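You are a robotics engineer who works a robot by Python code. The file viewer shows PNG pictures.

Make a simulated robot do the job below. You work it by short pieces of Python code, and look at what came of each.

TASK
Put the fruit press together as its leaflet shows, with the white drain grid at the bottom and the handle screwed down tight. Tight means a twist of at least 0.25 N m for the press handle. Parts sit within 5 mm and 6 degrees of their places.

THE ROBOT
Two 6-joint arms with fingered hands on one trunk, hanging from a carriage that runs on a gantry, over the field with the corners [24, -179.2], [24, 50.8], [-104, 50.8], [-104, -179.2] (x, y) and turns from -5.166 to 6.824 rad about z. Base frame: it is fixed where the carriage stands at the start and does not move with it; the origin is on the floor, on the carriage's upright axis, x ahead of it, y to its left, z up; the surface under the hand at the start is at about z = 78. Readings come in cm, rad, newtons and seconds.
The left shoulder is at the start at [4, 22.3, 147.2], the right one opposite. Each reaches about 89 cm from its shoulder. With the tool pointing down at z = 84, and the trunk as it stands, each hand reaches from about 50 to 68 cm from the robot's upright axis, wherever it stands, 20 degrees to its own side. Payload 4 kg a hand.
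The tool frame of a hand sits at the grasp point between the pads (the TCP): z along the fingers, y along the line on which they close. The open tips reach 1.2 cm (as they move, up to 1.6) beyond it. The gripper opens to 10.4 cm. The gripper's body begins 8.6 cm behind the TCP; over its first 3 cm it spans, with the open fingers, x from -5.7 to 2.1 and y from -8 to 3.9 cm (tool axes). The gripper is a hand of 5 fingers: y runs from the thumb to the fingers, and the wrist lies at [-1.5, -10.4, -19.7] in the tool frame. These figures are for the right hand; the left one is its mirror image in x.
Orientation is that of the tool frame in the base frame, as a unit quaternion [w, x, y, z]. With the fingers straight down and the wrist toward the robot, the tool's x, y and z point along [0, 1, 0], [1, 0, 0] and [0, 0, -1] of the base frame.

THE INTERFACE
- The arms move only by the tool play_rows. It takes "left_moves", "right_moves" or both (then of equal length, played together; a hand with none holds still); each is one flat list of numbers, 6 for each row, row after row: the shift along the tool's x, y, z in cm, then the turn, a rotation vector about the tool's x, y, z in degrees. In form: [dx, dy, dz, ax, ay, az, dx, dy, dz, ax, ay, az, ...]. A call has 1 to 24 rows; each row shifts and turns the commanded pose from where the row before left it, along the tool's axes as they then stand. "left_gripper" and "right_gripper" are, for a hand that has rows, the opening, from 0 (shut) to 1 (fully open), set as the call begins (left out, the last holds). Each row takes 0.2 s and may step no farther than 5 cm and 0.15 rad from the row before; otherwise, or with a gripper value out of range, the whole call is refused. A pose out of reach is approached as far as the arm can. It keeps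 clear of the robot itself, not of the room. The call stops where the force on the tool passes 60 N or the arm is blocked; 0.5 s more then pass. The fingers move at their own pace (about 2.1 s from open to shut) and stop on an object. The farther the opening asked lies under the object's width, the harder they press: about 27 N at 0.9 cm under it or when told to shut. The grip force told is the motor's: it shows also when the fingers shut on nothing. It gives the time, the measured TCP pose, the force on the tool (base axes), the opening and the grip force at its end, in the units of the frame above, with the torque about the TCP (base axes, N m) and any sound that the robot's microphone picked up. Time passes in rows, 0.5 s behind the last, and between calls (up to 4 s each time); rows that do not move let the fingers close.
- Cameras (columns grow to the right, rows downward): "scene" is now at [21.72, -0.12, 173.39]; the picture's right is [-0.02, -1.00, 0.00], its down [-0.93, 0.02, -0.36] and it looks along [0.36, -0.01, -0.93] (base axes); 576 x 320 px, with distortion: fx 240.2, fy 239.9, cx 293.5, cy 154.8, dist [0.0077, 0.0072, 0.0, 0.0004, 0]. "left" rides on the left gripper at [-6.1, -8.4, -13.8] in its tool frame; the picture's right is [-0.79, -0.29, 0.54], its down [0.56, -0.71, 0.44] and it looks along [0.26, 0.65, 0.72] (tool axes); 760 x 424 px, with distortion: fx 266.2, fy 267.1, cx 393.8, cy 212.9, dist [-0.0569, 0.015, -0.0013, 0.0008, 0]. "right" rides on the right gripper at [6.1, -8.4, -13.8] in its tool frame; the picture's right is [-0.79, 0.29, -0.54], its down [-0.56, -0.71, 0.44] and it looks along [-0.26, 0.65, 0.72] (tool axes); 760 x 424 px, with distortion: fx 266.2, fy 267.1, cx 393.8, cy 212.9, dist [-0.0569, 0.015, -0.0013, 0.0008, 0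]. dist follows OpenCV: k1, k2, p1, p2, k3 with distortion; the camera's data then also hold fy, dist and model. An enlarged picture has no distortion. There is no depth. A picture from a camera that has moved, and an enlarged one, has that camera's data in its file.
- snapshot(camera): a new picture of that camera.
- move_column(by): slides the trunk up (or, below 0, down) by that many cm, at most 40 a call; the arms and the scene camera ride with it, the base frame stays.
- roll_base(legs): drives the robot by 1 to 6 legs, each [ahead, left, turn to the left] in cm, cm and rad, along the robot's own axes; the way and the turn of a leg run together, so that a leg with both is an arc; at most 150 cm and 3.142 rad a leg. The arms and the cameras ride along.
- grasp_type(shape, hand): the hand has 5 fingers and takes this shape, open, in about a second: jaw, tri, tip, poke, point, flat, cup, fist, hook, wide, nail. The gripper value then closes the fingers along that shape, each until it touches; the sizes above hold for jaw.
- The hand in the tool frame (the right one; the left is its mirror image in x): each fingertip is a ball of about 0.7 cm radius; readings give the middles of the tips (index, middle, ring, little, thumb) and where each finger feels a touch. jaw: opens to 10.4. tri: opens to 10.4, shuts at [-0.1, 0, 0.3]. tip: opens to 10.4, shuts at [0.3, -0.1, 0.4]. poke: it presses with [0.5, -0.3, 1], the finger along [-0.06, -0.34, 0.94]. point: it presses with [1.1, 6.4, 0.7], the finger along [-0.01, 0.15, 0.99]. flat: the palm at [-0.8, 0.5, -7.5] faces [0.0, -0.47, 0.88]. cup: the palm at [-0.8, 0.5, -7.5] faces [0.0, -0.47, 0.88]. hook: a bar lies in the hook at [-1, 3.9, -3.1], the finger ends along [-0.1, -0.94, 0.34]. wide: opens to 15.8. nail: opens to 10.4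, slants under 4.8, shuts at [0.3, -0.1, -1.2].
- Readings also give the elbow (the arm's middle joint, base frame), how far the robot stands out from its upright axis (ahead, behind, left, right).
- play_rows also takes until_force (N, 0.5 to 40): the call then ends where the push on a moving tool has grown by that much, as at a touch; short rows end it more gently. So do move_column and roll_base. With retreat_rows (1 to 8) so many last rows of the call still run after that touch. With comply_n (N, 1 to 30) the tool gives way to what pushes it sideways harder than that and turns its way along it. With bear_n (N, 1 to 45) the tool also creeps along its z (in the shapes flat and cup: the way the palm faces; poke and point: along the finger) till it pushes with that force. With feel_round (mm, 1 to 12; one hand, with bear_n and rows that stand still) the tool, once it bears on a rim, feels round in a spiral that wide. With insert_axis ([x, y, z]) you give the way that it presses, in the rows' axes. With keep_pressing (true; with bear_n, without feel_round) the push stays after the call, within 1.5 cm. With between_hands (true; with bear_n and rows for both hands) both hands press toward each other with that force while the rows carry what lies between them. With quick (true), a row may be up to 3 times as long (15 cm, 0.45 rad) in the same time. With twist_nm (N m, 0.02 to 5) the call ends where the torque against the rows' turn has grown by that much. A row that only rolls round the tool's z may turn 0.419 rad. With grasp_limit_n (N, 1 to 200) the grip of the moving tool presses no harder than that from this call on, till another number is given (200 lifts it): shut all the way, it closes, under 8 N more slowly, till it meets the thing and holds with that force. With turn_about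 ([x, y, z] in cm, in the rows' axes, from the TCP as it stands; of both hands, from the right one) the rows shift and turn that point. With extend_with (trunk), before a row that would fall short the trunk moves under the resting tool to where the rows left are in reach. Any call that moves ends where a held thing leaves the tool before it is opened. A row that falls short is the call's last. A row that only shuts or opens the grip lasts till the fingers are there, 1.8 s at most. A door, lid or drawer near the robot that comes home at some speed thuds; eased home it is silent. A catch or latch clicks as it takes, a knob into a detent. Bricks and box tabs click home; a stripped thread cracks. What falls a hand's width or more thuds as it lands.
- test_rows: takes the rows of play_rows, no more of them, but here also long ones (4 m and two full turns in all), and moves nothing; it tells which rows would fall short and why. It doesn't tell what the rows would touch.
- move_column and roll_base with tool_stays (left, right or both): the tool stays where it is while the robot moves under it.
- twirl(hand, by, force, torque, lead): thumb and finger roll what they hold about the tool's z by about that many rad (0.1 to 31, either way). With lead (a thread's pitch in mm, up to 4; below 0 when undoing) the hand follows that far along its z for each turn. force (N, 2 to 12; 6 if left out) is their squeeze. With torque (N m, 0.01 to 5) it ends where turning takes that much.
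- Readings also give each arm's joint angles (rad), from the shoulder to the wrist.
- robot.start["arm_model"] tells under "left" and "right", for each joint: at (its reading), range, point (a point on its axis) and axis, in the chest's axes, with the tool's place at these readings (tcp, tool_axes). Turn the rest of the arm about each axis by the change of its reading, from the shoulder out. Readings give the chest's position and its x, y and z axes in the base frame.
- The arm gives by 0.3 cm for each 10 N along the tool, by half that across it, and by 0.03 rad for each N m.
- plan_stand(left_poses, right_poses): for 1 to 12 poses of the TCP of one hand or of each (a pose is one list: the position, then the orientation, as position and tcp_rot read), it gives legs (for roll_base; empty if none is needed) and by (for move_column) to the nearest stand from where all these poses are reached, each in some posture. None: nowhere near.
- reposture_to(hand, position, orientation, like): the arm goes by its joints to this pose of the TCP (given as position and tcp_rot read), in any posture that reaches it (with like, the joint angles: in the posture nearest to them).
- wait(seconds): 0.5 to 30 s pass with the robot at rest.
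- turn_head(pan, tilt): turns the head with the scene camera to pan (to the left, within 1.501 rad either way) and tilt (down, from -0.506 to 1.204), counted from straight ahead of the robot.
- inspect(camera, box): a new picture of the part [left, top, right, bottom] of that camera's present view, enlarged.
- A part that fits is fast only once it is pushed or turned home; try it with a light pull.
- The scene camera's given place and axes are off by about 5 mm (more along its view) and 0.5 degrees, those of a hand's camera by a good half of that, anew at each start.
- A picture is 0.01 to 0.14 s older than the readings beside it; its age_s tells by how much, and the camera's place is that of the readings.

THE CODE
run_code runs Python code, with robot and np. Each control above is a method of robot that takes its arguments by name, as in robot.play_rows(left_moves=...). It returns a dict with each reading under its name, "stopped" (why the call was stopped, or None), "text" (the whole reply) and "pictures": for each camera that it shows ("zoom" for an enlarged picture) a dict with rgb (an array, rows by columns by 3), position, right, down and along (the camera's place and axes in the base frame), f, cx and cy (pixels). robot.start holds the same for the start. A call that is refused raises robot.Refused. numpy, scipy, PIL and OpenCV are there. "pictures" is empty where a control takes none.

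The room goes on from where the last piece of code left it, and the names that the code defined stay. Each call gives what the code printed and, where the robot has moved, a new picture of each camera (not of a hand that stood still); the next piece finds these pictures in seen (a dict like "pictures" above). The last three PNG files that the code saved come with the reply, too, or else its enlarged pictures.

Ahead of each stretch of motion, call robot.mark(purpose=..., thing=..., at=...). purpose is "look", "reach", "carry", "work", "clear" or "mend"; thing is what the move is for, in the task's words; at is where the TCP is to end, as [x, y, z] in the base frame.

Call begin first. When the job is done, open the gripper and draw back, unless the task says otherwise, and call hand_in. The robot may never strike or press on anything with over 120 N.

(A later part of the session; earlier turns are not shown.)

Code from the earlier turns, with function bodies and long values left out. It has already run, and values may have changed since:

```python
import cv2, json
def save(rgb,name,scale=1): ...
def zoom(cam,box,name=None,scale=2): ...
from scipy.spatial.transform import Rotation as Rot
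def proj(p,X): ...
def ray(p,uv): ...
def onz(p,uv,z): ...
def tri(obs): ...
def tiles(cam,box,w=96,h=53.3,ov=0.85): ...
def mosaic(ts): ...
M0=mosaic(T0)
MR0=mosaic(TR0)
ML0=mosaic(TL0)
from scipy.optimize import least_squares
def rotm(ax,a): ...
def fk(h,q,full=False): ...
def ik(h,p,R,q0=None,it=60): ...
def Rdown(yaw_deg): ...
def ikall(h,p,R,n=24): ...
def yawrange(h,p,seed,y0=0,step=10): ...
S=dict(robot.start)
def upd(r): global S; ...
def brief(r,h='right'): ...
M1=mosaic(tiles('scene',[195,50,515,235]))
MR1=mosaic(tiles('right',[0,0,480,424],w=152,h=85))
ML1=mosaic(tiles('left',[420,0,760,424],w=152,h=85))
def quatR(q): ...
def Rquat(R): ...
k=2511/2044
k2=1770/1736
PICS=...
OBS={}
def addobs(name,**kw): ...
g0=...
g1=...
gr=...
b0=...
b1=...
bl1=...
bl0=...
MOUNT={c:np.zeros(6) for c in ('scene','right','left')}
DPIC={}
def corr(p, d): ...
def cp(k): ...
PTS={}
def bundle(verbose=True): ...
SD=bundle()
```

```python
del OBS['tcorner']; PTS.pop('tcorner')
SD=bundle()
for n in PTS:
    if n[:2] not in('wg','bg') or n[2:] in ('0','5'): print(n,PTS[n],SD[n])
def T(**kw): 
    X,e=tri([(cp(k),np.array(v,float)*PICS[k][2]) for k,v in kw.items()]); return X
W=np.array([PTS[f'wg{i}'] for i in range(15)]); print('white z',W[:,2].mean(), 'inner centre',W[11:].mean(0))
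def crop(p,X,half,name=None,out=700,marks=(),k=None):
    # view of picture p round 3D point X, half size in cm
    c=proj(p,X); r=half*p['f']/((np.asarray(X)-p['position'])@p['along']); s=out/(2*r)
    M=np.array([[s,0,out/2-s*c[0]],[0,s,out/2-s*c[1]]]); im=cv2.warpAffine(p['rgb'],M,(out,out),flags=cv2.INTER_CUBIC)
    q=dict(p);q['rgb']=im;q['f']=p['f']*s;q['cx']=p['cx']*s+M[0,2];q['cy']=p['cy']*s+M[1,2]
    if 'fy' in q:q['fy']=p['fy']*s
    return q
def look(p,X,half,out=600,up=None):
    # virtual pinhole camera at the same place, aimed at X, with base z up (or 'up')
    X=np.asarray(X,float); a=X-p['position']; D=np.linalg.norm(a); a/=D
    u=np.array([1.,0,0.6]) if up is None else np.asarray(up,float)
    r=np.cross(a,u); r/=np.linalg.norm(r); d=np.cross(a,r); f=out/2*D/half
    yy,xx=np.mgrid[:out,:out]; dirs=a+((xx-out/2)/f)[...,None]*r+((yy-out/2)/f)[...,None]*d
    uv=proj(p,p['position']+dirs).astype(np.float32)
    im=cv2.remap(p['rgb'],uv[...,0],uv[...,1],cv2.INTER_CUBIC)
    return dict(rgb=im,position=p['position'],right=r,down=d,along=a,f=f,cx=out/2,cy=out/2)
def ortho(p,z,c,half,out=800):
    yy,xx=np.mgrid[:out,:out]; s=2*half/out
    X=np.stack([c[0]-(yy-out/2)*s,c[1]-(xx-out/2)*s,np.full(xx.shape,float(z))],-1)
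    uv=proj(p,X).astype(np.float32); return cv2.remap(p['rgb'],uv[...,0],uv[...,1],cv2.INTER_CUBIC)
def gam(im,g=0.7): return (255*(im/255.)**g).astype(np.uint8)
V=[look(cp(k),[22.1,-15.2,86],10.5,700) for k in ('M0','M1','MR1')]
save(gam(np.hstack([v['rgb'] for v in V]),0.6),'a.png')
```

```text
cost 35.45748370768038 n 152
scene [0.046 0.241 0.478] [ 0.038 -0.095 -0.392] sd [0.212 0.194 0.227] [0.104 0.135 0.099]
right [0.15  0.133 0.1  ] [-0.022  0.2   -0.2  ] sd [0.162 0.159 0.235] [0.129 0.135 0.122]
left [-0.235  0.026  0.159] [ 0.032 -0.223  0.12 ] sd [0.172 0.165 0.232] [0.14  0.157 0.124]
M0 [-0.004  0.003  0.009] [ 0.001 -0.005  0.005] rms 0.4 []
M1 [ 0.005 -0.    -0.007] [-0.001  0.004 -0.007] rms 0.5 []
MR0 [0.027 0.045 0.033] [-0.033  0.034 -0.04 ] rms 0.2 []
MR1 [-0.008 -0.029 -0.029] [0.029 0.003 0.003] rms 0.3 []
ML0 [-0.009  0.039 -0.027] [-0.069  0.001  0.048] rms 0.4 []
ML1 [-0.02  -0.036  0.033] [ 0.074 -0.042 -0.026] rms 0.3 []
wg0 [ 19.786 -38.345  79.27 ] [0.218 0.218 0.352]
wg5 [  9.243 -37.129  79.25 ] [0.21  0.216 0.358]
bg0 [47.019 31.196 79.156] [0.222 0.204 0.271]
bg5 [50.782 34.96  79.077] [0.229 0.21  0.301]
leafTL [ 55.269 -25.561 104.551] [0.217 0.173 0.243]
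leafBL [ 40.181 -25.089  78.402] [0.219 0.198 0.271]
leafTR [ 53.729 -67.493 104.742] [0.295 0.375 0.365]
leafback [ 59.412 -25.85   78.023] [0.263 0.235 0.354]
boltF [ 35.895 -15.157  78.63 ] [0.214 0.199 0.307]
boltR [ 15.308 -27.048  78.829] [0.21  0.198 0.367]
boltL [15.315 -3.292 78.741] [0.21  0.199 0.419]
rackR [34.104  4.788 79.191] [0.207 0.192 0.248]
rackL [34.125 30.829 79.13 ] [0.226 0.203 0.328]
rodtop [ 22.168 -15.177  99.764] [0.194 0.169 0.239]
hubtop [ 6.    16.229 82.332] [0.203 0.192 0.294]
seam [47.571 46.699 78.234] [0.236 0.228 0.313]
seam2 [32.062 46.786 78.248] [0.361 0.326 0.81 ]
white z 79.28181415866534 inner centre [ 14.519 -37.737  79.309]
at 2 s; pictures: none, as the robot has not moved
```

View /workdir/runs/start0/a.png

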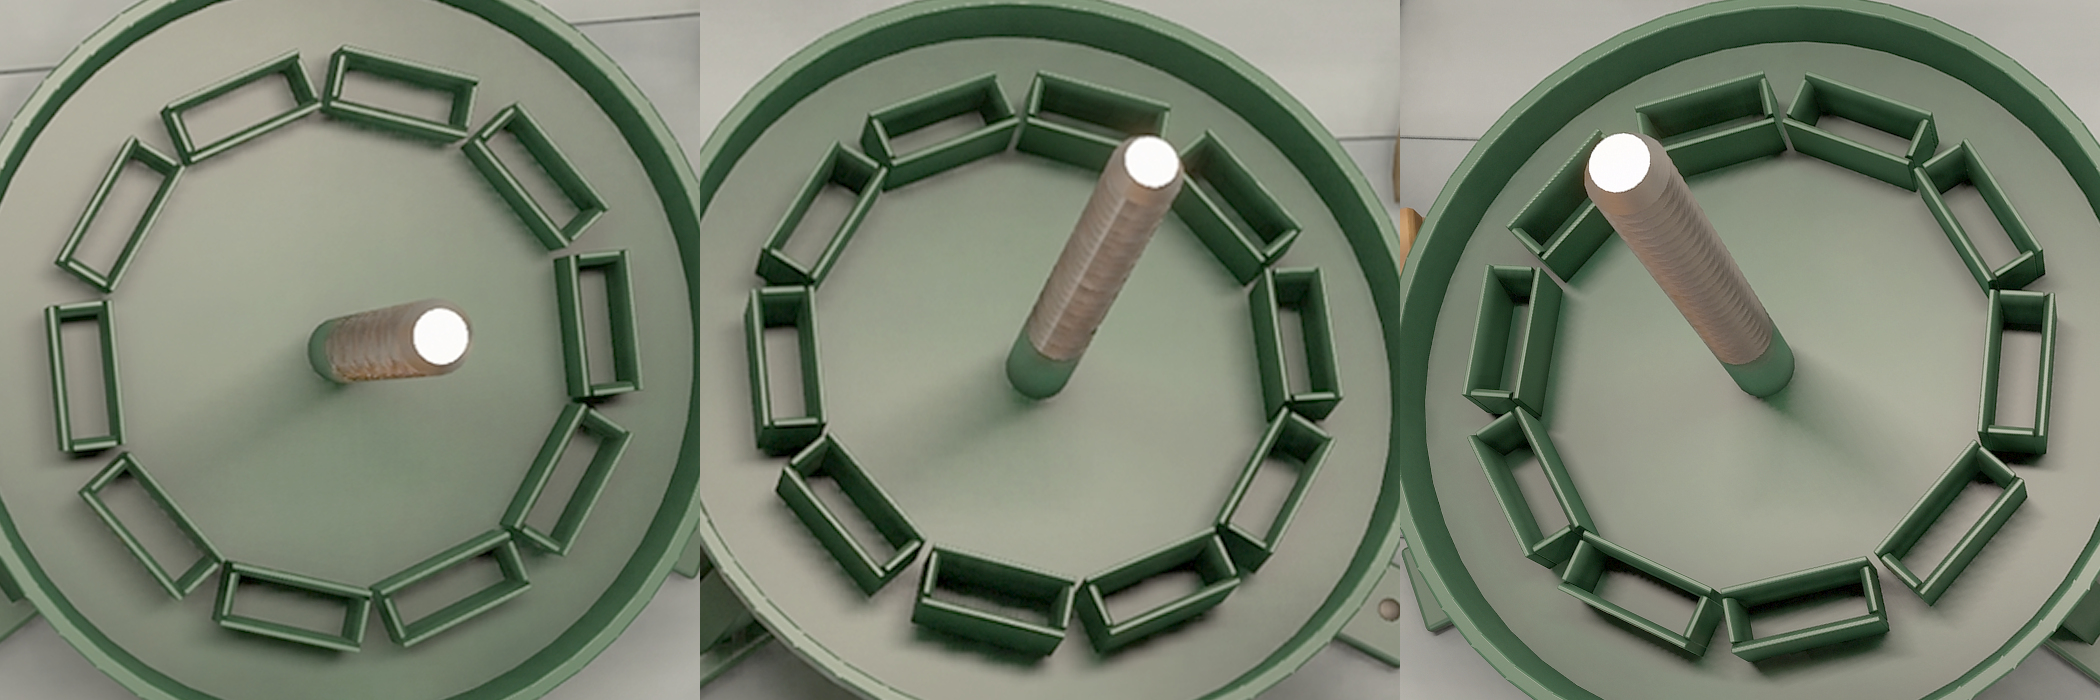

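```python
def TV(V,*uv):
    X,e=tri([(v,np.array(u,float)-[i*v['rgb'].shape[1],0]) for i,(v,u) in enumerate(zip(V,uv)) if u is not None]); return X,e
print('rod base',TV(V,(337,350),(1036,370),(1765,368)))
C8=[TV(V,*u)[0] for u in [((47,307),(748,290),(1491,266)),((108,302),(809,288),(1539,268)),((60,451),(760,428),(1467,395)),((122,446),(821,424),(1520,398)),
 ((632,252),(1319,268),(2054,293)),((641,391),(1339,401),(2045,443)),((570,256),(1268,269),(1992,290)),((583,396),(1285,404),(1982,439))]]
print(np.array(C8),np.mean(C8,0))
print('ribs',T(M0=(1292,799),M1=(1157,752),MR1=(1162,1380)),T(M0=(1289,818),M1=(1152,768),MR1=(1133,1398)),T(M0=(1505,883),M1=(1346,816),MR1=(1352,1622)))
print('half',T(M0=(1216,580),M1=(1092,584),MR1=(1260,1092)),T(M0=(1423,554),M1=(1273,563),MR1=(1504,1199)))
print('half knob',T(M0=(1323,481),M1=(1186,496),MR1=(1450,1051)),T(M0=(1312,539),M1=(1173,542),MR1=(1402,1098)))
print('stave top',T(M0=(878,236),M1=(792,274),MR1=(1146,469),ML1=(1146,347)),T(M0=(861,236),M1=(777,273),MR1=(1130,458),ML1=(1077,312)))
print('nb1',T(M0=(436,776),M1=(407,725),ML1=(1047,1359)),T(M0=(615,785),M1=(563,731),ML1=(1414,1206)),T(M0=(612,834),M1=(563,767),ML1=(1503,1276)))
print('blockA',T(M0=(118,639),M1=(125,618),ML1=(386,1432)),T(M0=(286,667),M1=(274,640),ML1=(654,1343)),T(M0=(277,713),M1=(265,672),ML1=(685,1402)),T(M0=(105,682),M1=(115,651),ML1=(408,1494)))
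print('blockB',T(M0=(141,858),M1=(149,786),ML1=(646,1701)),T(M0=(184,863),M1=(187,788),ML1=(724,1681)),T(M0=(130,1072),M1=(151,950),ML1=(934,2078)),T(M0=(85,1066),M1=(110,945),ML1=(836,2092)))
print('washer',T(M0=(1679,960),M1=(1497,876)))
```

```text
rod base (array([ 22.18 , -15.19 ,  83.903]), [0.04, 0.05, 0.03])
[[ 24.355  -6.337  85.912]
 [ 24.278  -8.106  86.189]
 [ 20.079  -6.306  85.856]
 [ 20.056  -8.113  86.001]
 [ 24.251 -24.009  86.35 ]
 [ 19.988 -24.051  85.906]
 [ 24.284 -22.228  86.317]
 [ 19.995 -22.281  85.865]] [ 22.161 -15.179  86.05 ]
ribs [ 17.346 -32.43   79.965] [ 16.298 -31.902  80.123] [ 12.698 -43.752  80.6  ]
half [ 29.65  -29.606  79.998] [ 31.074 -42.633  80.087]
half knob [ 35.222 -36.157  82.544] [ 31.932 -35.12   81.99 ]
stave top [48.504 -8.889 89.046] [48.937 -7.899 89.621]
nb1 [19.216 17.487 82.538] [18.625  7.252 82.557] [16.122  7.338 82.619]
blockA [27.009 36.791 82.508] [25.259 26.637 82.557] [22.862 26.991 82.754] [24.637 37.279 82.379]
blockB [15.296 33.954 82.472] [14.997 31.452 82.659] [ 4.789 32.947 82.549] [ 5.134 35.456 82.548]
washer [  8.666 -52.704  80.566]
at 2 s; pictures: none, as the robot has not moved
```

```python
from scipy.ndimage import map_coordinates, gaussian_filter
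def Rz(deg): return rotm([0,0,1],np.radians(deg))
BOXE=[]
for ax in range(3):
    o=[i for i in range(3) if i!=ax]
    for s1 in(-1,1):
        for s2 in(-1,1):
            a=np.zeros(3);a[o[0]]=s1;a[o[1]]=s2;b=a.copy();a[ax]=-1;b[ax]=1
            n1=np.zeros(3);n1[o[0]]=s1;n2=np.zeros(3);n2[o[1]]=s2
            BOXE.append((a,b,n1,n2))
def boxsegs(c,R,dim):
    h=np.asarray(dim)/2
    return np.array([[c+R@(a*h),c+R@(b*h)] for a,b,_,_ in BOXE])
def boxvis(c,R,dim,cam):
    h=np.asarray(dim)/2; v=R.T@(cam-c); out=[]
    for a,b,n1,n2 in BOXE:
        f1=v@n1>abs(n1)@h; f2=v@n2>abs(n2)@h
        out.append(0 if not(f1 or f2) else (2 if f1!=f2 else 1))   # 2 silhouette, 1 crease
    return np.array(out)
def feat(im):
    x=im.astype(np.float32)+8; L=np.log(x)
    return gaussian_filter(np.stack([L.mean(2)*0.6,(L[...,0]-L[...,2])*1.5,(L[...,1]-0.5*(L[...,0]+L[...,2]))*2.5],-1),(0.8,0.8,0))
def edgefit(views,model,x0,vis,sig,widths=(12,6,3),n=14,ret=False):
    # model(x)-> (S,2,3) segments ; vis(x,view)-> weights per segment
    x=np.array(x0,float); x00=x.copy(); F=[feat(v['rgb']) for v in views]; ts=np.linspace(0.12,0.88,n)
    for w in widths:
        segs=model(x); data=[]
        for v,f in zip(views,F):
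            wt=np.asarray(vis(x,v),float); si,ti=np.meshgrid(np.where(wt>0)[0],ts,indexing='ij'); si=si.ravel();ti=ti.ravel()
            if len(si)==0: continue
            a=proj(v,segs[si,0]);b=proj(v,segs[si,1]); pt=proj(v,segs[si,0]+ti[:,None]*(segs[si,1]-segs[si,0]))
            d=b-a; L=np.linalg.norm(d,axis=1); d/=np.maximum(L,1e-6)[:,None]; nn=np.stack([-d[:,1],d[:,0]],1)
            o=np.arange(-w-1,w+1.01,0.5); pp=pt[:,None]+o[None,:,None]*nn[:,None]
            pr=np.stack([map_coordinates(f[...,c],[pp[...,1],pp[...,0]],order=1,mode='nearest') for c in range(3)],-1)
            g=np.linalg.norm(pr[:,4:]-pr[:,:-4],axis=2); oo=o[2:-2]; gs=g*np.exp(-0.5*(oo/w)**2)
            j=gs.argmax(1); gm=g[np.arange(len(j)),j]
            H,W_=f.shape[:2]; ok=(gm>0.04)&(pt[:,0]>2)&(pt[:,1]>2)&(pt[:,0]<W_-2)&(pt[:,1]<H-2)
            if 'mask' in v: ok&=v['mask'][np.clip(pt[:,1],0,H-1).astype(int),np.clip(pt[:,0],0,W_-1).astype(int)]
            ww=wt[si]*np.minimum(gm/0.15,1)*np.minimum(np.sqrt(L/n/3),1)
            data.append((v,si[ok],ti[ok],(pt+oo[j][:,None]*nn)[ok],nn[ok],ww[ok]))
        def res(x):
            s=model(x); r=[(x-x00)/sig]
            for v,si,ti,q,nn,ww in data:
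                e=((proj(v,s[si,0]+ti[:,None]*(s[si,1]-s[si,0]))-q)*nn).sum(1); sc=max(w/4,0.8)
                r.append(ww*np.sign(e)*sc*np.sqrt(np.log1p((e/sc)**2)))
            return np.concatenate(r)
        s=least_squares(res,x,x_scale=np.minimum(np.asarray(sig,float),1),max_nfev=25); x=s.x
    return x
def draw(v,segs,wt=None,col=(0,255,255),im=None):
    im=(v['rgb'] if im is None else im).copy()
    for i,s in enumerate(segs):
        if wt is not None and wt[i]<=0: continue
        a,b=proj(v,s); cv2.line(im,tuple((a*16).astype(int)),tuple((b*16).astype(int)),col,1,cv2.LINE_AA,4)
    return im
def inview(p,X,m=10):
    X=np.asarray(X,float)
    if (X-p['position'])@p['along']<1: return False
    u=proj(p,X);H,W_=p['rgb'].shape[:2]; return m<u[0]<W_-m and m<u[1]<H-m
ZT=78.1
# stave tops picked in M0: two end points of the top face
tops={'A':((132,341),(111,392)),'B':((259,489),(308,517)),'C':((529,509),(587,491)),'D':((870,236),(866,291)),'E':((892,360),(930,404)),'F':((59,785),(120,757)),'G':((351,719),(311,781)),'H':((732,764),(795,748)),'I':((734,1007),(691,1075)),'J':((949,1034),(907,1094))}
STV={};ims=[]
for k,(u1,u2) in tops.items():
    zb=ZT+(0.8 if k in 'BC' else 0)
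    a=onz(cp('M0'),u1,zb+11);b=onz(cp('M0'),u2,zb+11); c=(a+b)/2; ang=np.degrees(np.arctan2(*(b-a)[1::-1]))
    cc=np.array([c[0],c[1],zb+5.5])
    V=[look(cp(n),cc,7,320) for n in PICS if inview(cp(n),cc+[0,0,5]) ]
    mod=lambda x: boxsegs(np.array([x[0],x[1],x[3]-x[6]/2]),Rz(x[2]),x[4:7])
    vis=lambda x,v: (boxvis(np.array([x[0],x[1],x[3]-x[6]/2]),Rz(x[2]),x[4:7],v['position'])==2)*1.
    x=edgefit(V,mod,[c[0],c[1],ang,zb+11,3.8,1.2,11],vis,np.array([1,1,10,1,.3,.3,1]),widths=(14,8,4,3))
    STV[k]=x; print(k,x,len(V))
    if k in 'ADH': ims.append(np.hstack(([draw(v,mod(x),vis(x,v)) for v in V]+[np.zeros((320,320,3),np.uint8)]*5)[:5]))
save(np.vstack(ims),'a.png')
```

```text
A [ 41.94   36.171 169.116  89.229   3.512   1.077  10.912] 4
B [  33.543   25.508 -119.139   90.341    3.478    1.106   10.988] 3
C [ 33.576  10.036 -73.706  90.208   3.481   1.097  10.996] 4
D [ 47.709  -8.061 173.425  89.027   3.509   1.108  10.84 ] 5
E [  40.26   -10.272 -140.7     89.084    3.502    1.114   10.823] 4
F [ 19.907  34.666 -69.735  89.241   3.497   1.148  10.879] 3
G [ 20.768  21.887 147.383  89.387   3.468   1.088  11.124] 3
H [ 20.167  -1.235 -77.895  89.125   3.488   1.103  11.032] 3
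I [  7.02    1.636 143.81   89.559   3.404   1.104  11.762] 2
J [  6.028  -9.146 140.152  89.408   3.515   1.112  11.085] 2
at 2 s; pictures: a.png
```

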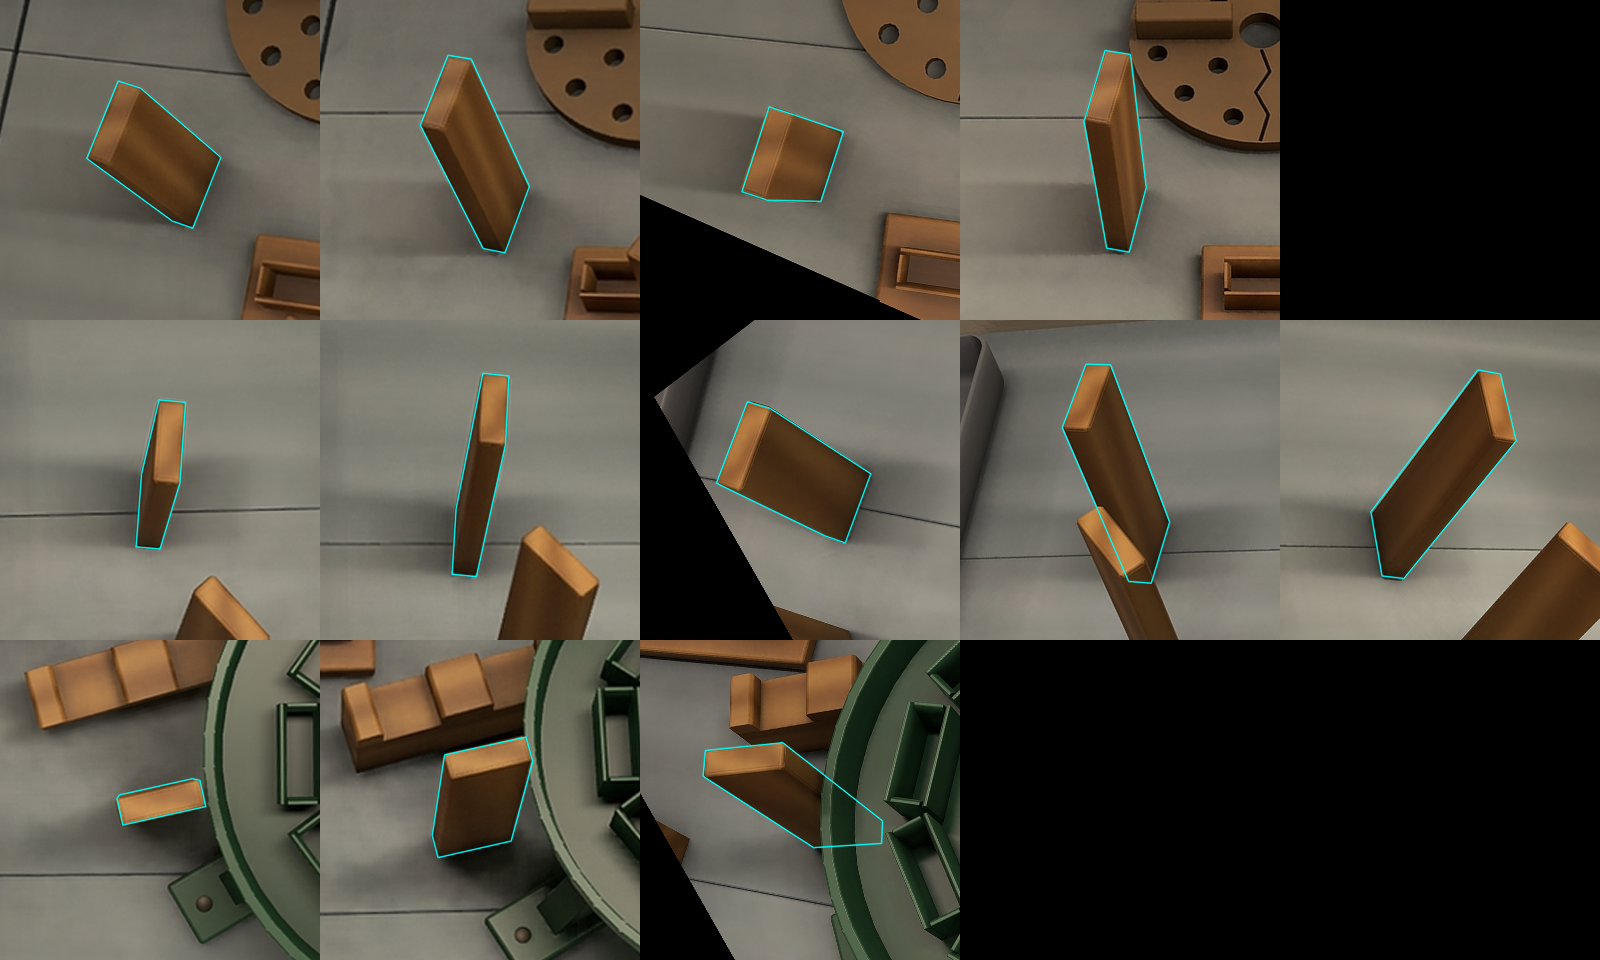

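```python
for k in 'IJ':
    x=STV[k]; cc=np.array([x[0],x[1],83.6]); V=[look(cp(n),cc,7,320) for n in ('M0','M1','MR1') if inview(cp(n),cc)]
    mod=lambda x: boxsegs(np.array([x[0],x[1],x[3]-x[6]/2]),Rz(x[2]),x[4:7])
    vis=lambda x,v: (boxvis(np.array([x[0],x[1],x[3]-x[6]/2]),Rz(x[2]),x[4:7],v['position'])==2)*1.
    STV[k]=edgefit(V,mod,[x[0],x[1],x[2],89.2,3.5,1.1,11],vis,np.array([1,1,10,.03,.02,.02,.02]),widths=(8,4,3)); print(k,STV[k])
BL={};rows=[]
def pad(l,n,s): return np.hstack((l+[np.zeros((s,s,3),np.uint8)]*n)[:n])
for k,x0 in {'dA':[24.95,31.9,-80,82.55,10.3,2.5,4.4],'dB':[10.05,33.45,-8,82.55,10.3,2.5,4.4]}.items():
    cc=np.array([x0[0],x0[1],80.4]); V=[look(cp(n),cc,7,320) for n in PICS if inview(cp(n),cc)]
    BL[k]=edgefit(V,mod,x0,vis,np.array([1,1,10,.5,.5,.3,.5]),widths=(8,4,3)); print(k,BL[k])
# notched bar: x,y,ang,top,L,W,H,notch centre,notch width,depth
def nbmod(x):
    L,W_,H,nc,nw,nd=x[4:10]; R=Rz(x[2]); o=np.array([x[0],x[1],x[3]])
    pr=[(-L/2,-H),(-L/2,0),(-nc-nw/2,0),(-nc-nw/2,-nd),(-nc+nw/2,-nd),(-nc+nw/2,0),(nc-nw/2,0),(nc-nw/2,-nd),(nc+nw/2,-nd),(nc+nw/2,0),(L/2,0),(L/2,-H)]
    s=[]
    for sy in(-1,1):
        for i in range(12): a=pr[i];b=pr[(i+1)%12]; s.append([[a[0],sy*W_/2,a[1]],[b[0],sy*W_/2,b[1]]])
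    for a in pr: s.append([[a[0],-W_/2,a[1]],[a[0],W_/2,a[1]]])
    return np.array(s)@R.T+o
def nbvis(x,v):
    c=Rz(x[2]).T@(v['position']-np.array([x[0],x[1],x[3]])); w=np.zeros(36)
    for j,sy in enumerate((-1,1)):
        for i in (1,3,5,7,9): w[12*j+i]=1
        if c[1]*sy>x[5]/2: w[12*j+11]=1; w[12*j]=w[12*j+10]=1
        if c[0]<-x[4]/2: w[12*j]=1
        if c[0]>x[4]/2: w[12*j+10]=1
    for i in (1,2,5,6,9,10): w[24+i]=0.7
    if c[0]<-x[4]/2: w[24]=1
    if c[0]>x[4]/2: w[35]=1
    return w
for k,x0 in {'n1':[17.67,12.45,-93.3,82.55,10.3,2.5,4.4,2.6,2.7,0.7],'n2':[26.3,-0.6,-73,82.55,10.3,2.5,4.4,2.6,2.7,0.7]}.items():
    cc=np.array([x0[0],x0[1],80.4]); V=[look(cp(n),cc,7,400) for n in PICS if inview(cp(n),cc)]
    BL[k]=edgefit(V,nbmod,x0,nbvis,np.array([1,1,10,.5,.5,.3,.5,.3,.3,.3]),widths=(10,6,4,3)); print(k,BL[k])
    rows.append(pad([draw(v,nbmod(BL[k]),nbvis(BL[k],v)) for v in V],4,400))
save(np.vstack(rows),'a.png')
V=[look(cp(n),[14.5,-37.7,79.5],7.5,480) for n in ('M0','M1','MR1')]; Vg=V
V=[look(cp(n),[33,-36,80],7.5,480) for n in ('M0','M1','MR1')]; Vh=V
save(np.vstack([np.hstack([v['rgb'] for v in Vg]),np.hstack([v['rgb'] for v in Vh])]),'b.png')
```

```text
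I [  7.018   1.633 144.817  89.213   3.502   1.126  11.004]
J [  6.012  -9.163 139.326  89.196   3.502   1.121  11.01 ]
dA [ 25.01   31.929 -78.621  82.79   10.355   2.544   4.383]
dB [10.09  33.491 -8.214 82.699 10.345  2.529  4.45 ]
n1 [ 17.671  12.48  -93.157  82.69   10.328   2.603   4.452   2.594   2.685   0.982]
n2 [ 25.995  -0.667 -74.675  82.615  10.369   2.603   4.335   2.592   2.739   0.97 ]
at 2 s; pictures: a.png, b.png
```

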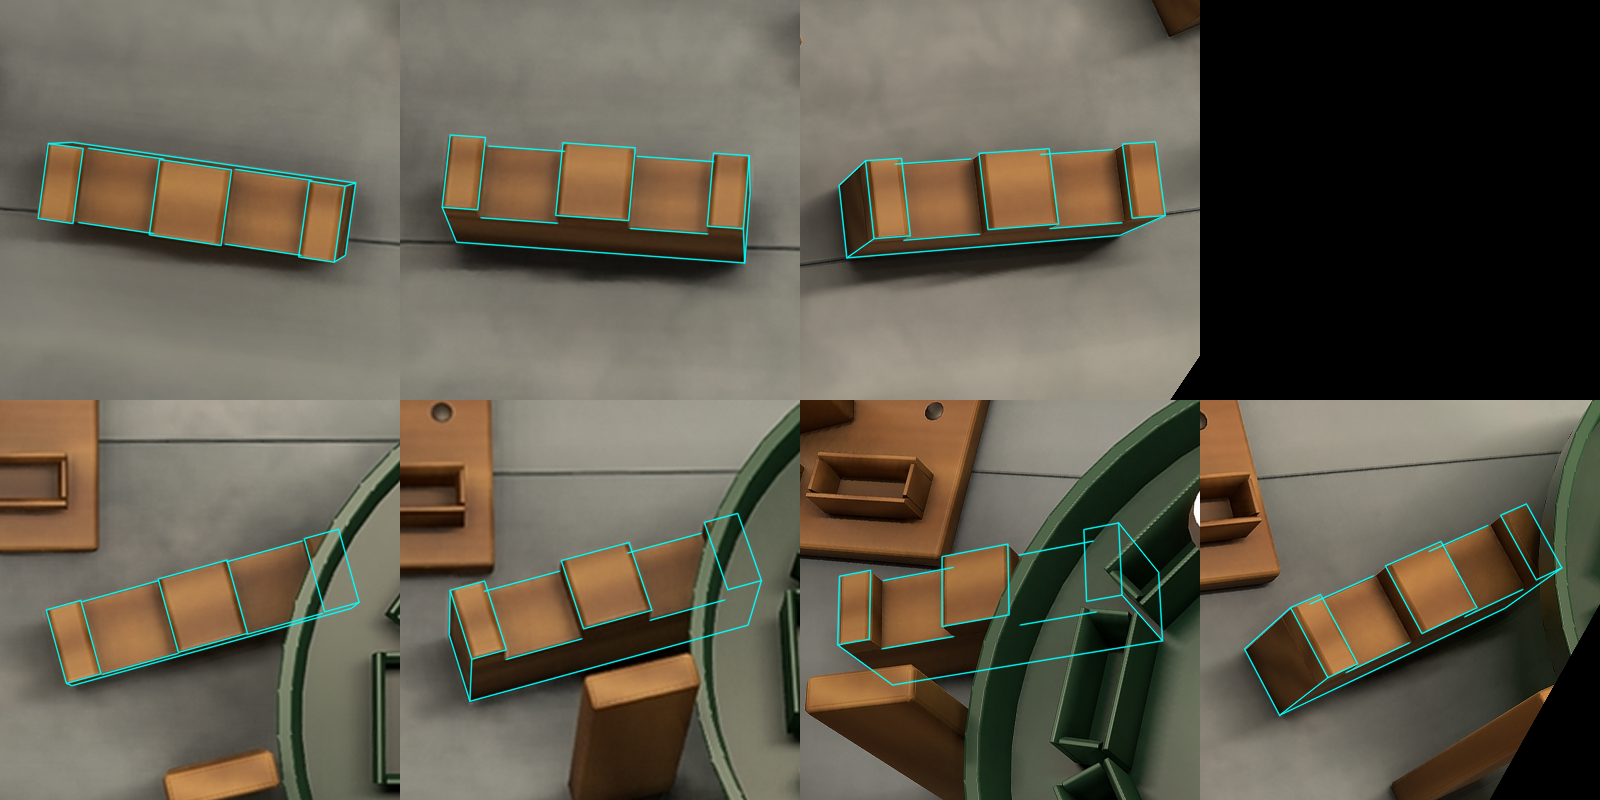

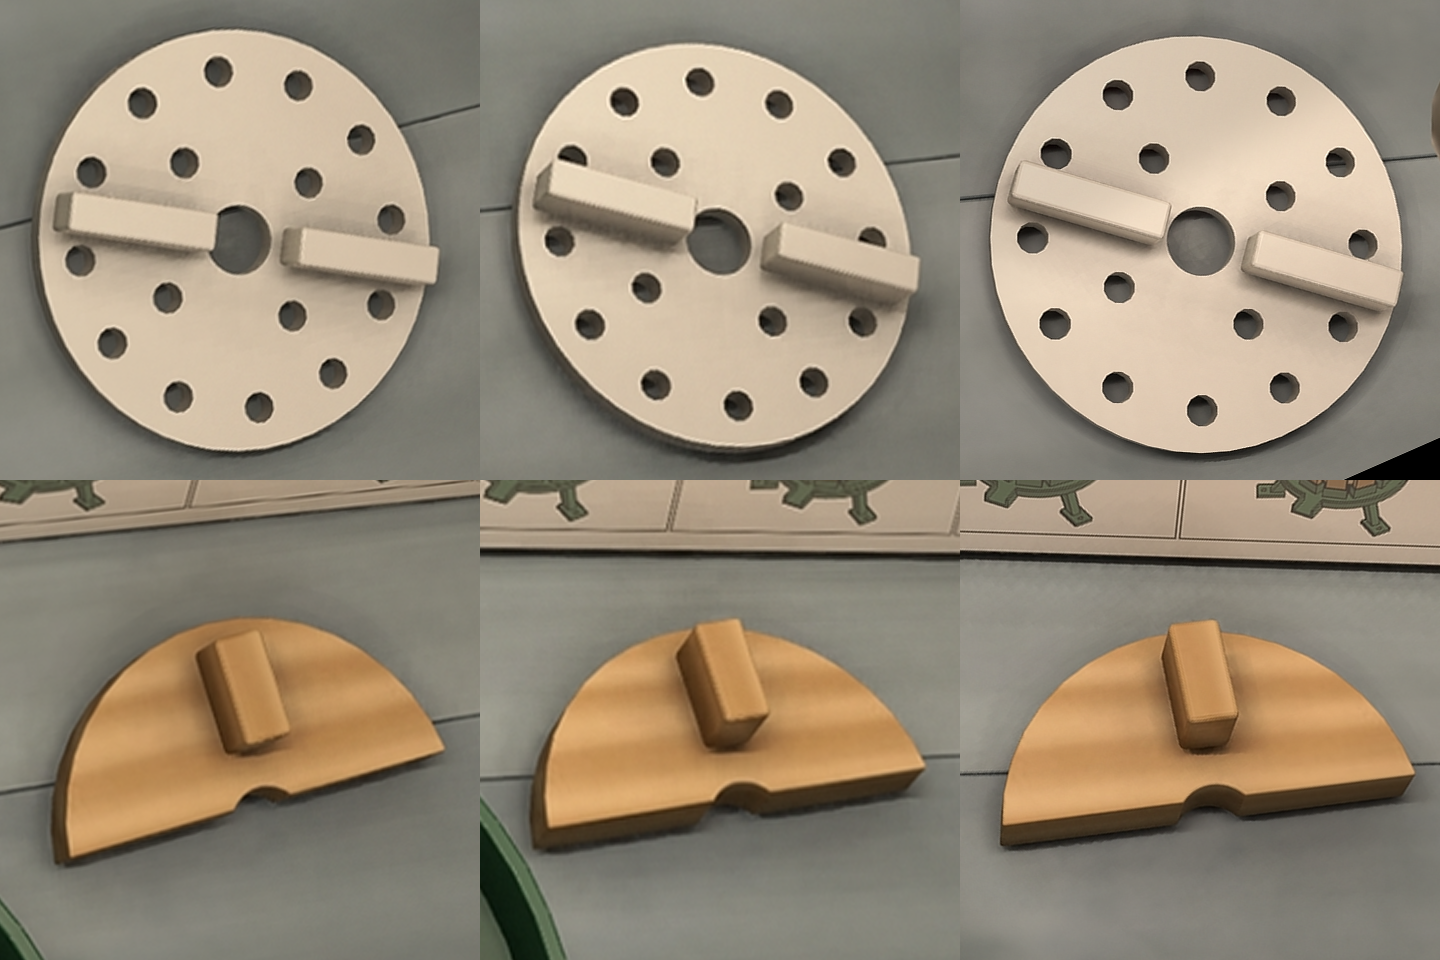

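```python
def circ(r,z,n=24,c=(0,0),a0=0,a1=360):
    a=np.radians(np.linspace(a0,a1,n+1)); r=r*(1+(1/np.cos((a[1]-a[0])/2)-1)*0.6)
    p=np.stack([c[0]+r*np.cos(a),c[1]+r*np.sin(a),np.full(n+1,float(z))],1); return np.stack([p[:-1],p[1:]],1)
def rect(cx,cy,lx,ly,z):
    p=np.array([[cx-lx/2,cy-ly/2,z],[cx+lx/2,cy-ly/2,z],[cx+lx/2,cy+ly/2,z],[cx-lx/2,cy+ly/2,z]]); return np.stack([p,np.roll(p,-1,0)],1)
print('rib', [TV(Vg,*u)[0] for u in [((72,193),(555,160),(1023,162)),((68,234),(549,194),(1014,200)),((438,247),(918,258),(1402,271)),((436,284),(916,290),(1396,307)),((300,229),(780,223),(1259,232)),((297,266),(776,256),(1252,268))]])
print('half', [TV(Vh,*[(a,b-480) for a,b in u]) [0] for u in [((70,858),(548,828),(1002,824)),((444,751),(924,768),(1414,772)),((259,631),(741,619),(1218,621)),((216,641),(694,626),(1169,625)),((246,748),(722,722),(1187,723)),((290,735),(768,712),(1237,718))]])
# grid: x,y,ang,ztop,R,rh
def gridmod(x):
    s=np.vstack([circ(x[4],0,36),circ(x[5],0,12)]+[circ(0.45,0,6,(5.3*np.cos(a),5.3*np.sin(a))) for a in np.radians(15+30*np.arange(12))])
    return s@Rz(x[2]).T+[x[0],x[1],x[3]]
G=edgefit(Vg,gridmod,[14.52,-37.74,-109,79.3,6.6,1.1],lambda x,v:np.ones(120),np.array([1,1,5,.5,.3,.3]),widths=(6,3),n=3); print('grid',G)
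ims=[draw(v,gridmod(G)) for v in Vg]
Vw=[look(cp(n),[8.6,-52.7,79.5],5.5,480) for n in ('M0','M1')]+[look(cp('M0'),[6,16.2,80],5.5,480)]
Vr=[look(cp(n),[25.3,-59,80],12,480) for n in ('M0','M1')]+[look(cp('ML1'),[6,16.2,80],5.5,480)]
save(np.vstack([np.hstack(ims),gam(np.hstack([v['rgb'] for v in Vw]),.6),gam(np.hstack([v['rgb'] for v in Vr]),.7)]),'a.png')
```

```text
rib [array([ 17.272, -32.291,  80.729]), array([ 16.142, -31.834,  80.865]), array([ 12.785, -43.676,  80.814]), array([ 11.695, -43.222,  81.048]), array([ 14.457, -39.266,  80.744]), array([ 13.382, -38.861,  80.813])]
half [array([ 29.662, -29.685,  79.978]), array([ 30.994, -42.579,  80.099]), array([ 35.388, -36.436,  82.126]), array([ 35.284, -34.932,  82.036]), array([ 31.898, -35.151,  82.152]), array([ 32.07 , -36.667,  82.215])]
grid [  14.508  -37.758 -111.594   79.256    6.603    1.083]
at 2 s; pictures: a.png
```

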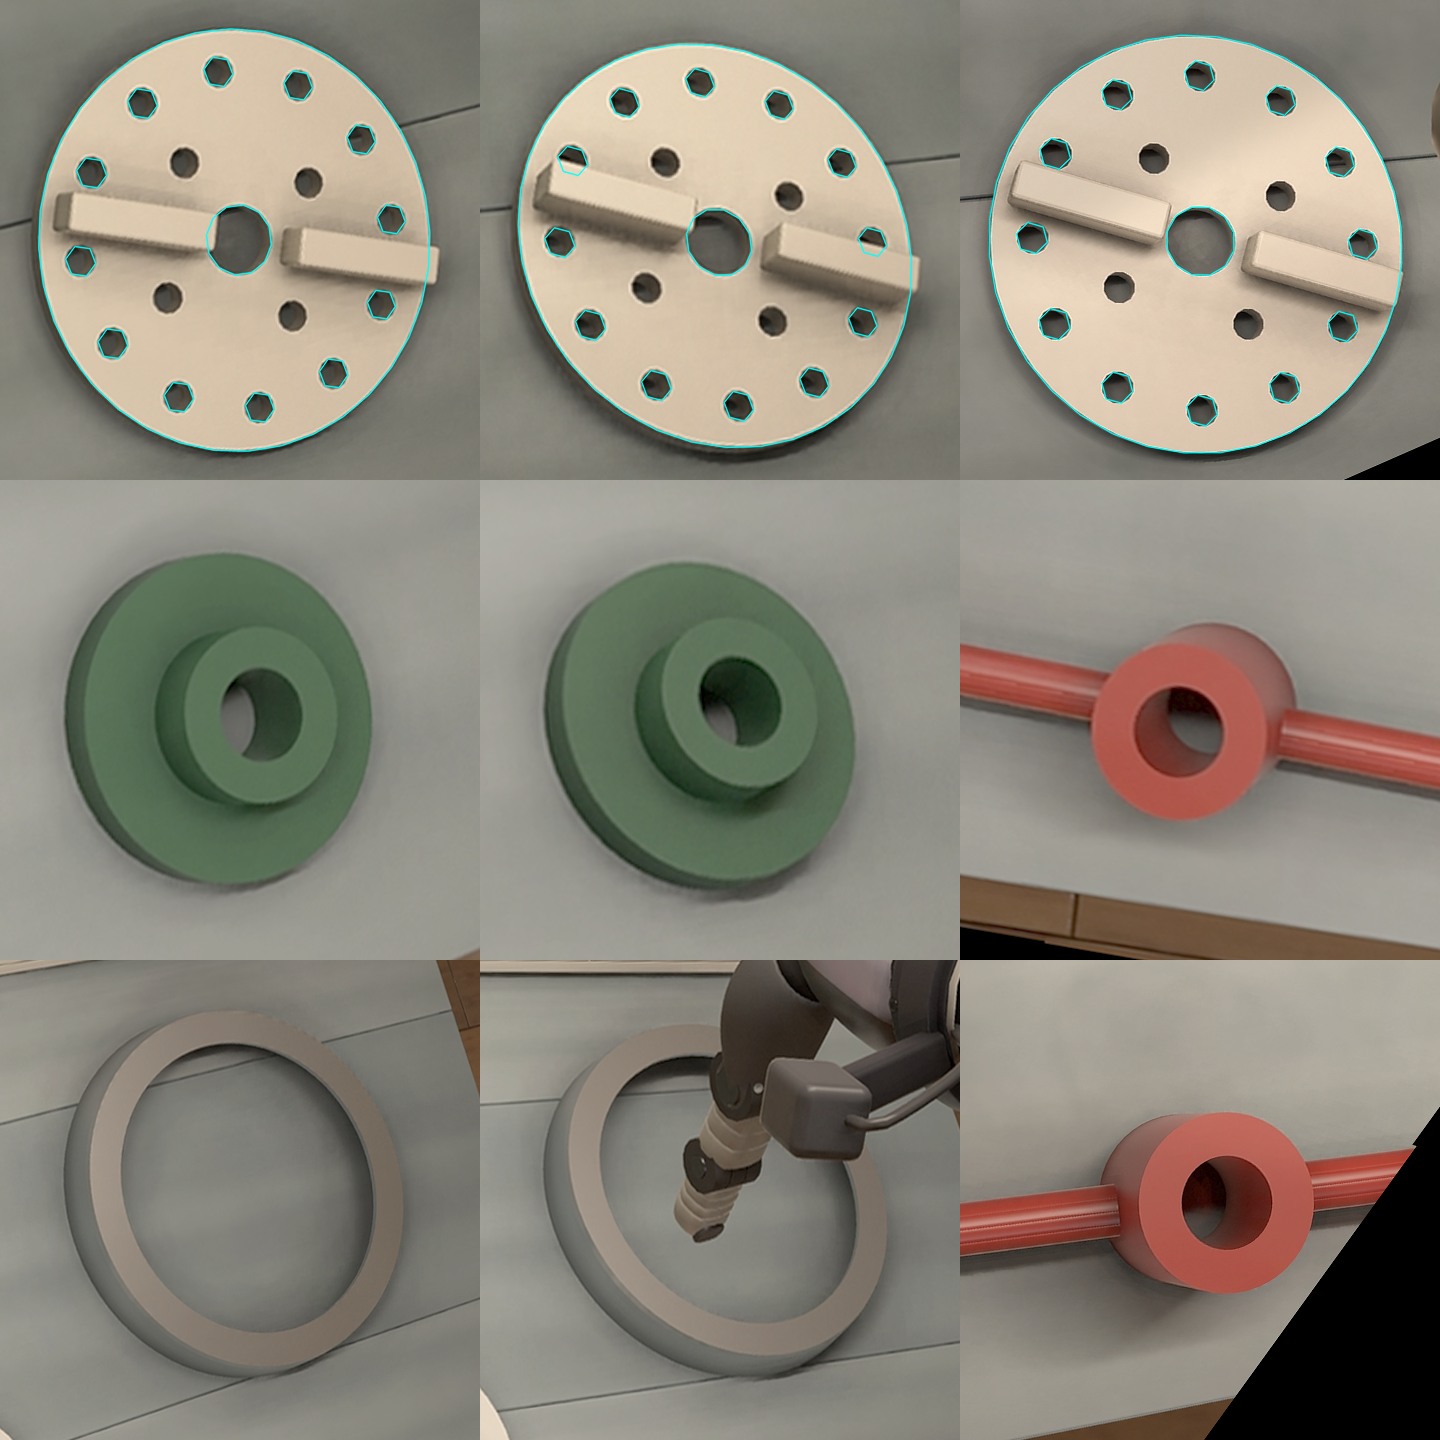

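```python
def cylvis(segs,c,cam,kind):
    m=segs.mean(1)[:,:2]-np.asarray(c)[:2]; d=(cam[:2]-segs.mean(1)[:,:2]); s=(m*d).sum(1)
    return (s>0)*1. if kind=='near' else (s<0)*1.
def cylsil(c,r,z0,z1,cam):
    d=cam[:2]-np.asarray(c)[:2]; D=np.linalg.norm(d); a=np.arctan2(d[1],d[0]); b=np.arccos(min(r/D,1)); out=[]
    for s in(-1,1):
        p=np.asarray(c)[:2]+r*np.array([np.cos(a+s*b),np.sin(a+s*b)]); out.append([[*p,z0],[*p,z1]])
    return np.array(out)
ZT=78.25
# washer: x,y,R,z1,r,z2,rh
wm=lambda x: np.vstack([circ(x[2],ZT,24,x[:2]),circ(x[2],x[3],24,x[:2]),circ(x[4],x[3],24,x[:2]),circ(x[4],x[5],24,x[:2]),circ(x[6],x[5],24,x[:2])])
def wv(x,v):
    s=wm(x); return np.r_[cylvis(s[:24],x,v['position'],'near'),np.ones(24),cylvis(s[48:72],x,v['position'],'near'),np.ones(48)]
WA=edgefit(Vw[:2],wm,[8.6,-52.7,3.8,79.2,2,80.6,1.08],wv,np.array([1,1,.5,.5,.3,.5,.2]),widths=(12,8,4,3),n=3); print('washer',WA)
rm=lambda x: np.vstack([circ(x[2],ZT,36,x[:2]),circ(x[3],x[4],36,x[:2]),circ(x[5],x[4],36,x[:2])])
def rv(x,v):
    s=rm(x); return np.r_[cylvis(s[:36],x,v['position'],'near'),np.ones(72)]
RG=edgefit(Vr[:2],rm,[25.6,-59.3,9.5,9.2,81,7.5],rv,np.array([1,1,.5,.5,.8,.5]),widths=(12,8,4,3),n=3); print('ring',RG)
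hm=lambda x: np.vstack([circ(x[2],ZT,24,x[:2]),circ(x[2],x[3],24,x[:2]),circ(x[4],x[3],24,x[:2])])
def hv(x,v):
    s=hm(x); return np.r_[cylvis(s[:24],x,v['position'],'near')*.5,np.ones(48)]
Vhb=[Vw[2],Vr[2],look(cp('M1'),[6,16.2,80],5.5,480)]
HB=edgefit(Vhb,hm,[6,16.23,2,82.3,1.05],hv,np.array([1,1,.5,.5,.3]),widths=(8,4,3),n=3); print('hub',HB)
print('balls',T(M0=(280,1027),M1=(276,928),ML1=(1136,1907)),T(M0=(621,1040),M1=(574,939)))
Vb=[look(cp(k),[22.1,-15.2,86],14,640) for k in ('M0','M1','MR1')]
AX=np.array([22.17,-15.18]); ZF=83.9
def basemod(x):
    # x,y,ang,r,zt,Lt,Wt,Lb,Wb, Rpan,zpan,rtop,ztop
    s=[]
    for i in range(10):
        R=Rz(x[2]+18+36*i); s.append(rect(x[3],0,x[6],x[5],x[4])@R.T); s.append(rect(x[3],0,x[8],x[7],ZF)@R.T)
    s.append(circ(x[9],x[10],36)); s.append(circ(x[11],x[12],12))
    return np.vstack(s)+[x[0],x[1],0]
B0=np.array([22.17,-15.18,0,7.97,86.05,4.25,1.8,3.7,1.3,12.4,85.8,0.65,99.76])
ims=[draw(dict(v,rgb=gam(v['rgb'],.6)),basemod(B0)) for v in Vb]
save(np.hstack(ims),'a.png')
save(np.hstack([draw(Vw[1],wm(WA),wv(WA,Vw[1])),draw(Vr[0],rm(RG),rv(RG,Vr[0])),draw(Vr[2],hm(HB),hv(HB,Vr[2]))]),'b.png')
v=look(cp('MR1'),[22.17,-23.15,85],3.2,600); v2=look(cp('MR1'),[22.17,-15.18,98],2.5,600); v3=look(cp('M0'),[22.17,-7.2,85],3.2,600)
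save(np.hstack([gam(draw(v,basemod(B0)),.6),draw(v2,np.vstack([circ(1,99.2,24,AX),circ(.65,99.76,24,AX),cylsil(AX,1,90,99.2,v2['position'])])),gam(draw(v3,basemod(B0)),.6)]),'c.png')
```

```text
washer [  8.703 -52.633   3.791  79.233   2.     80.634   1.058]
ring [ 25.798 -59.573   9.316   9.051  80.576   7.361]
hub [ 6.021 16.246  2.002 82.351  1.001]
balls [ 6.435 25.728 80.386] [ 5.525  6.785 80.203]
at 2 s; pictures: a.png, b.png, c.png
```

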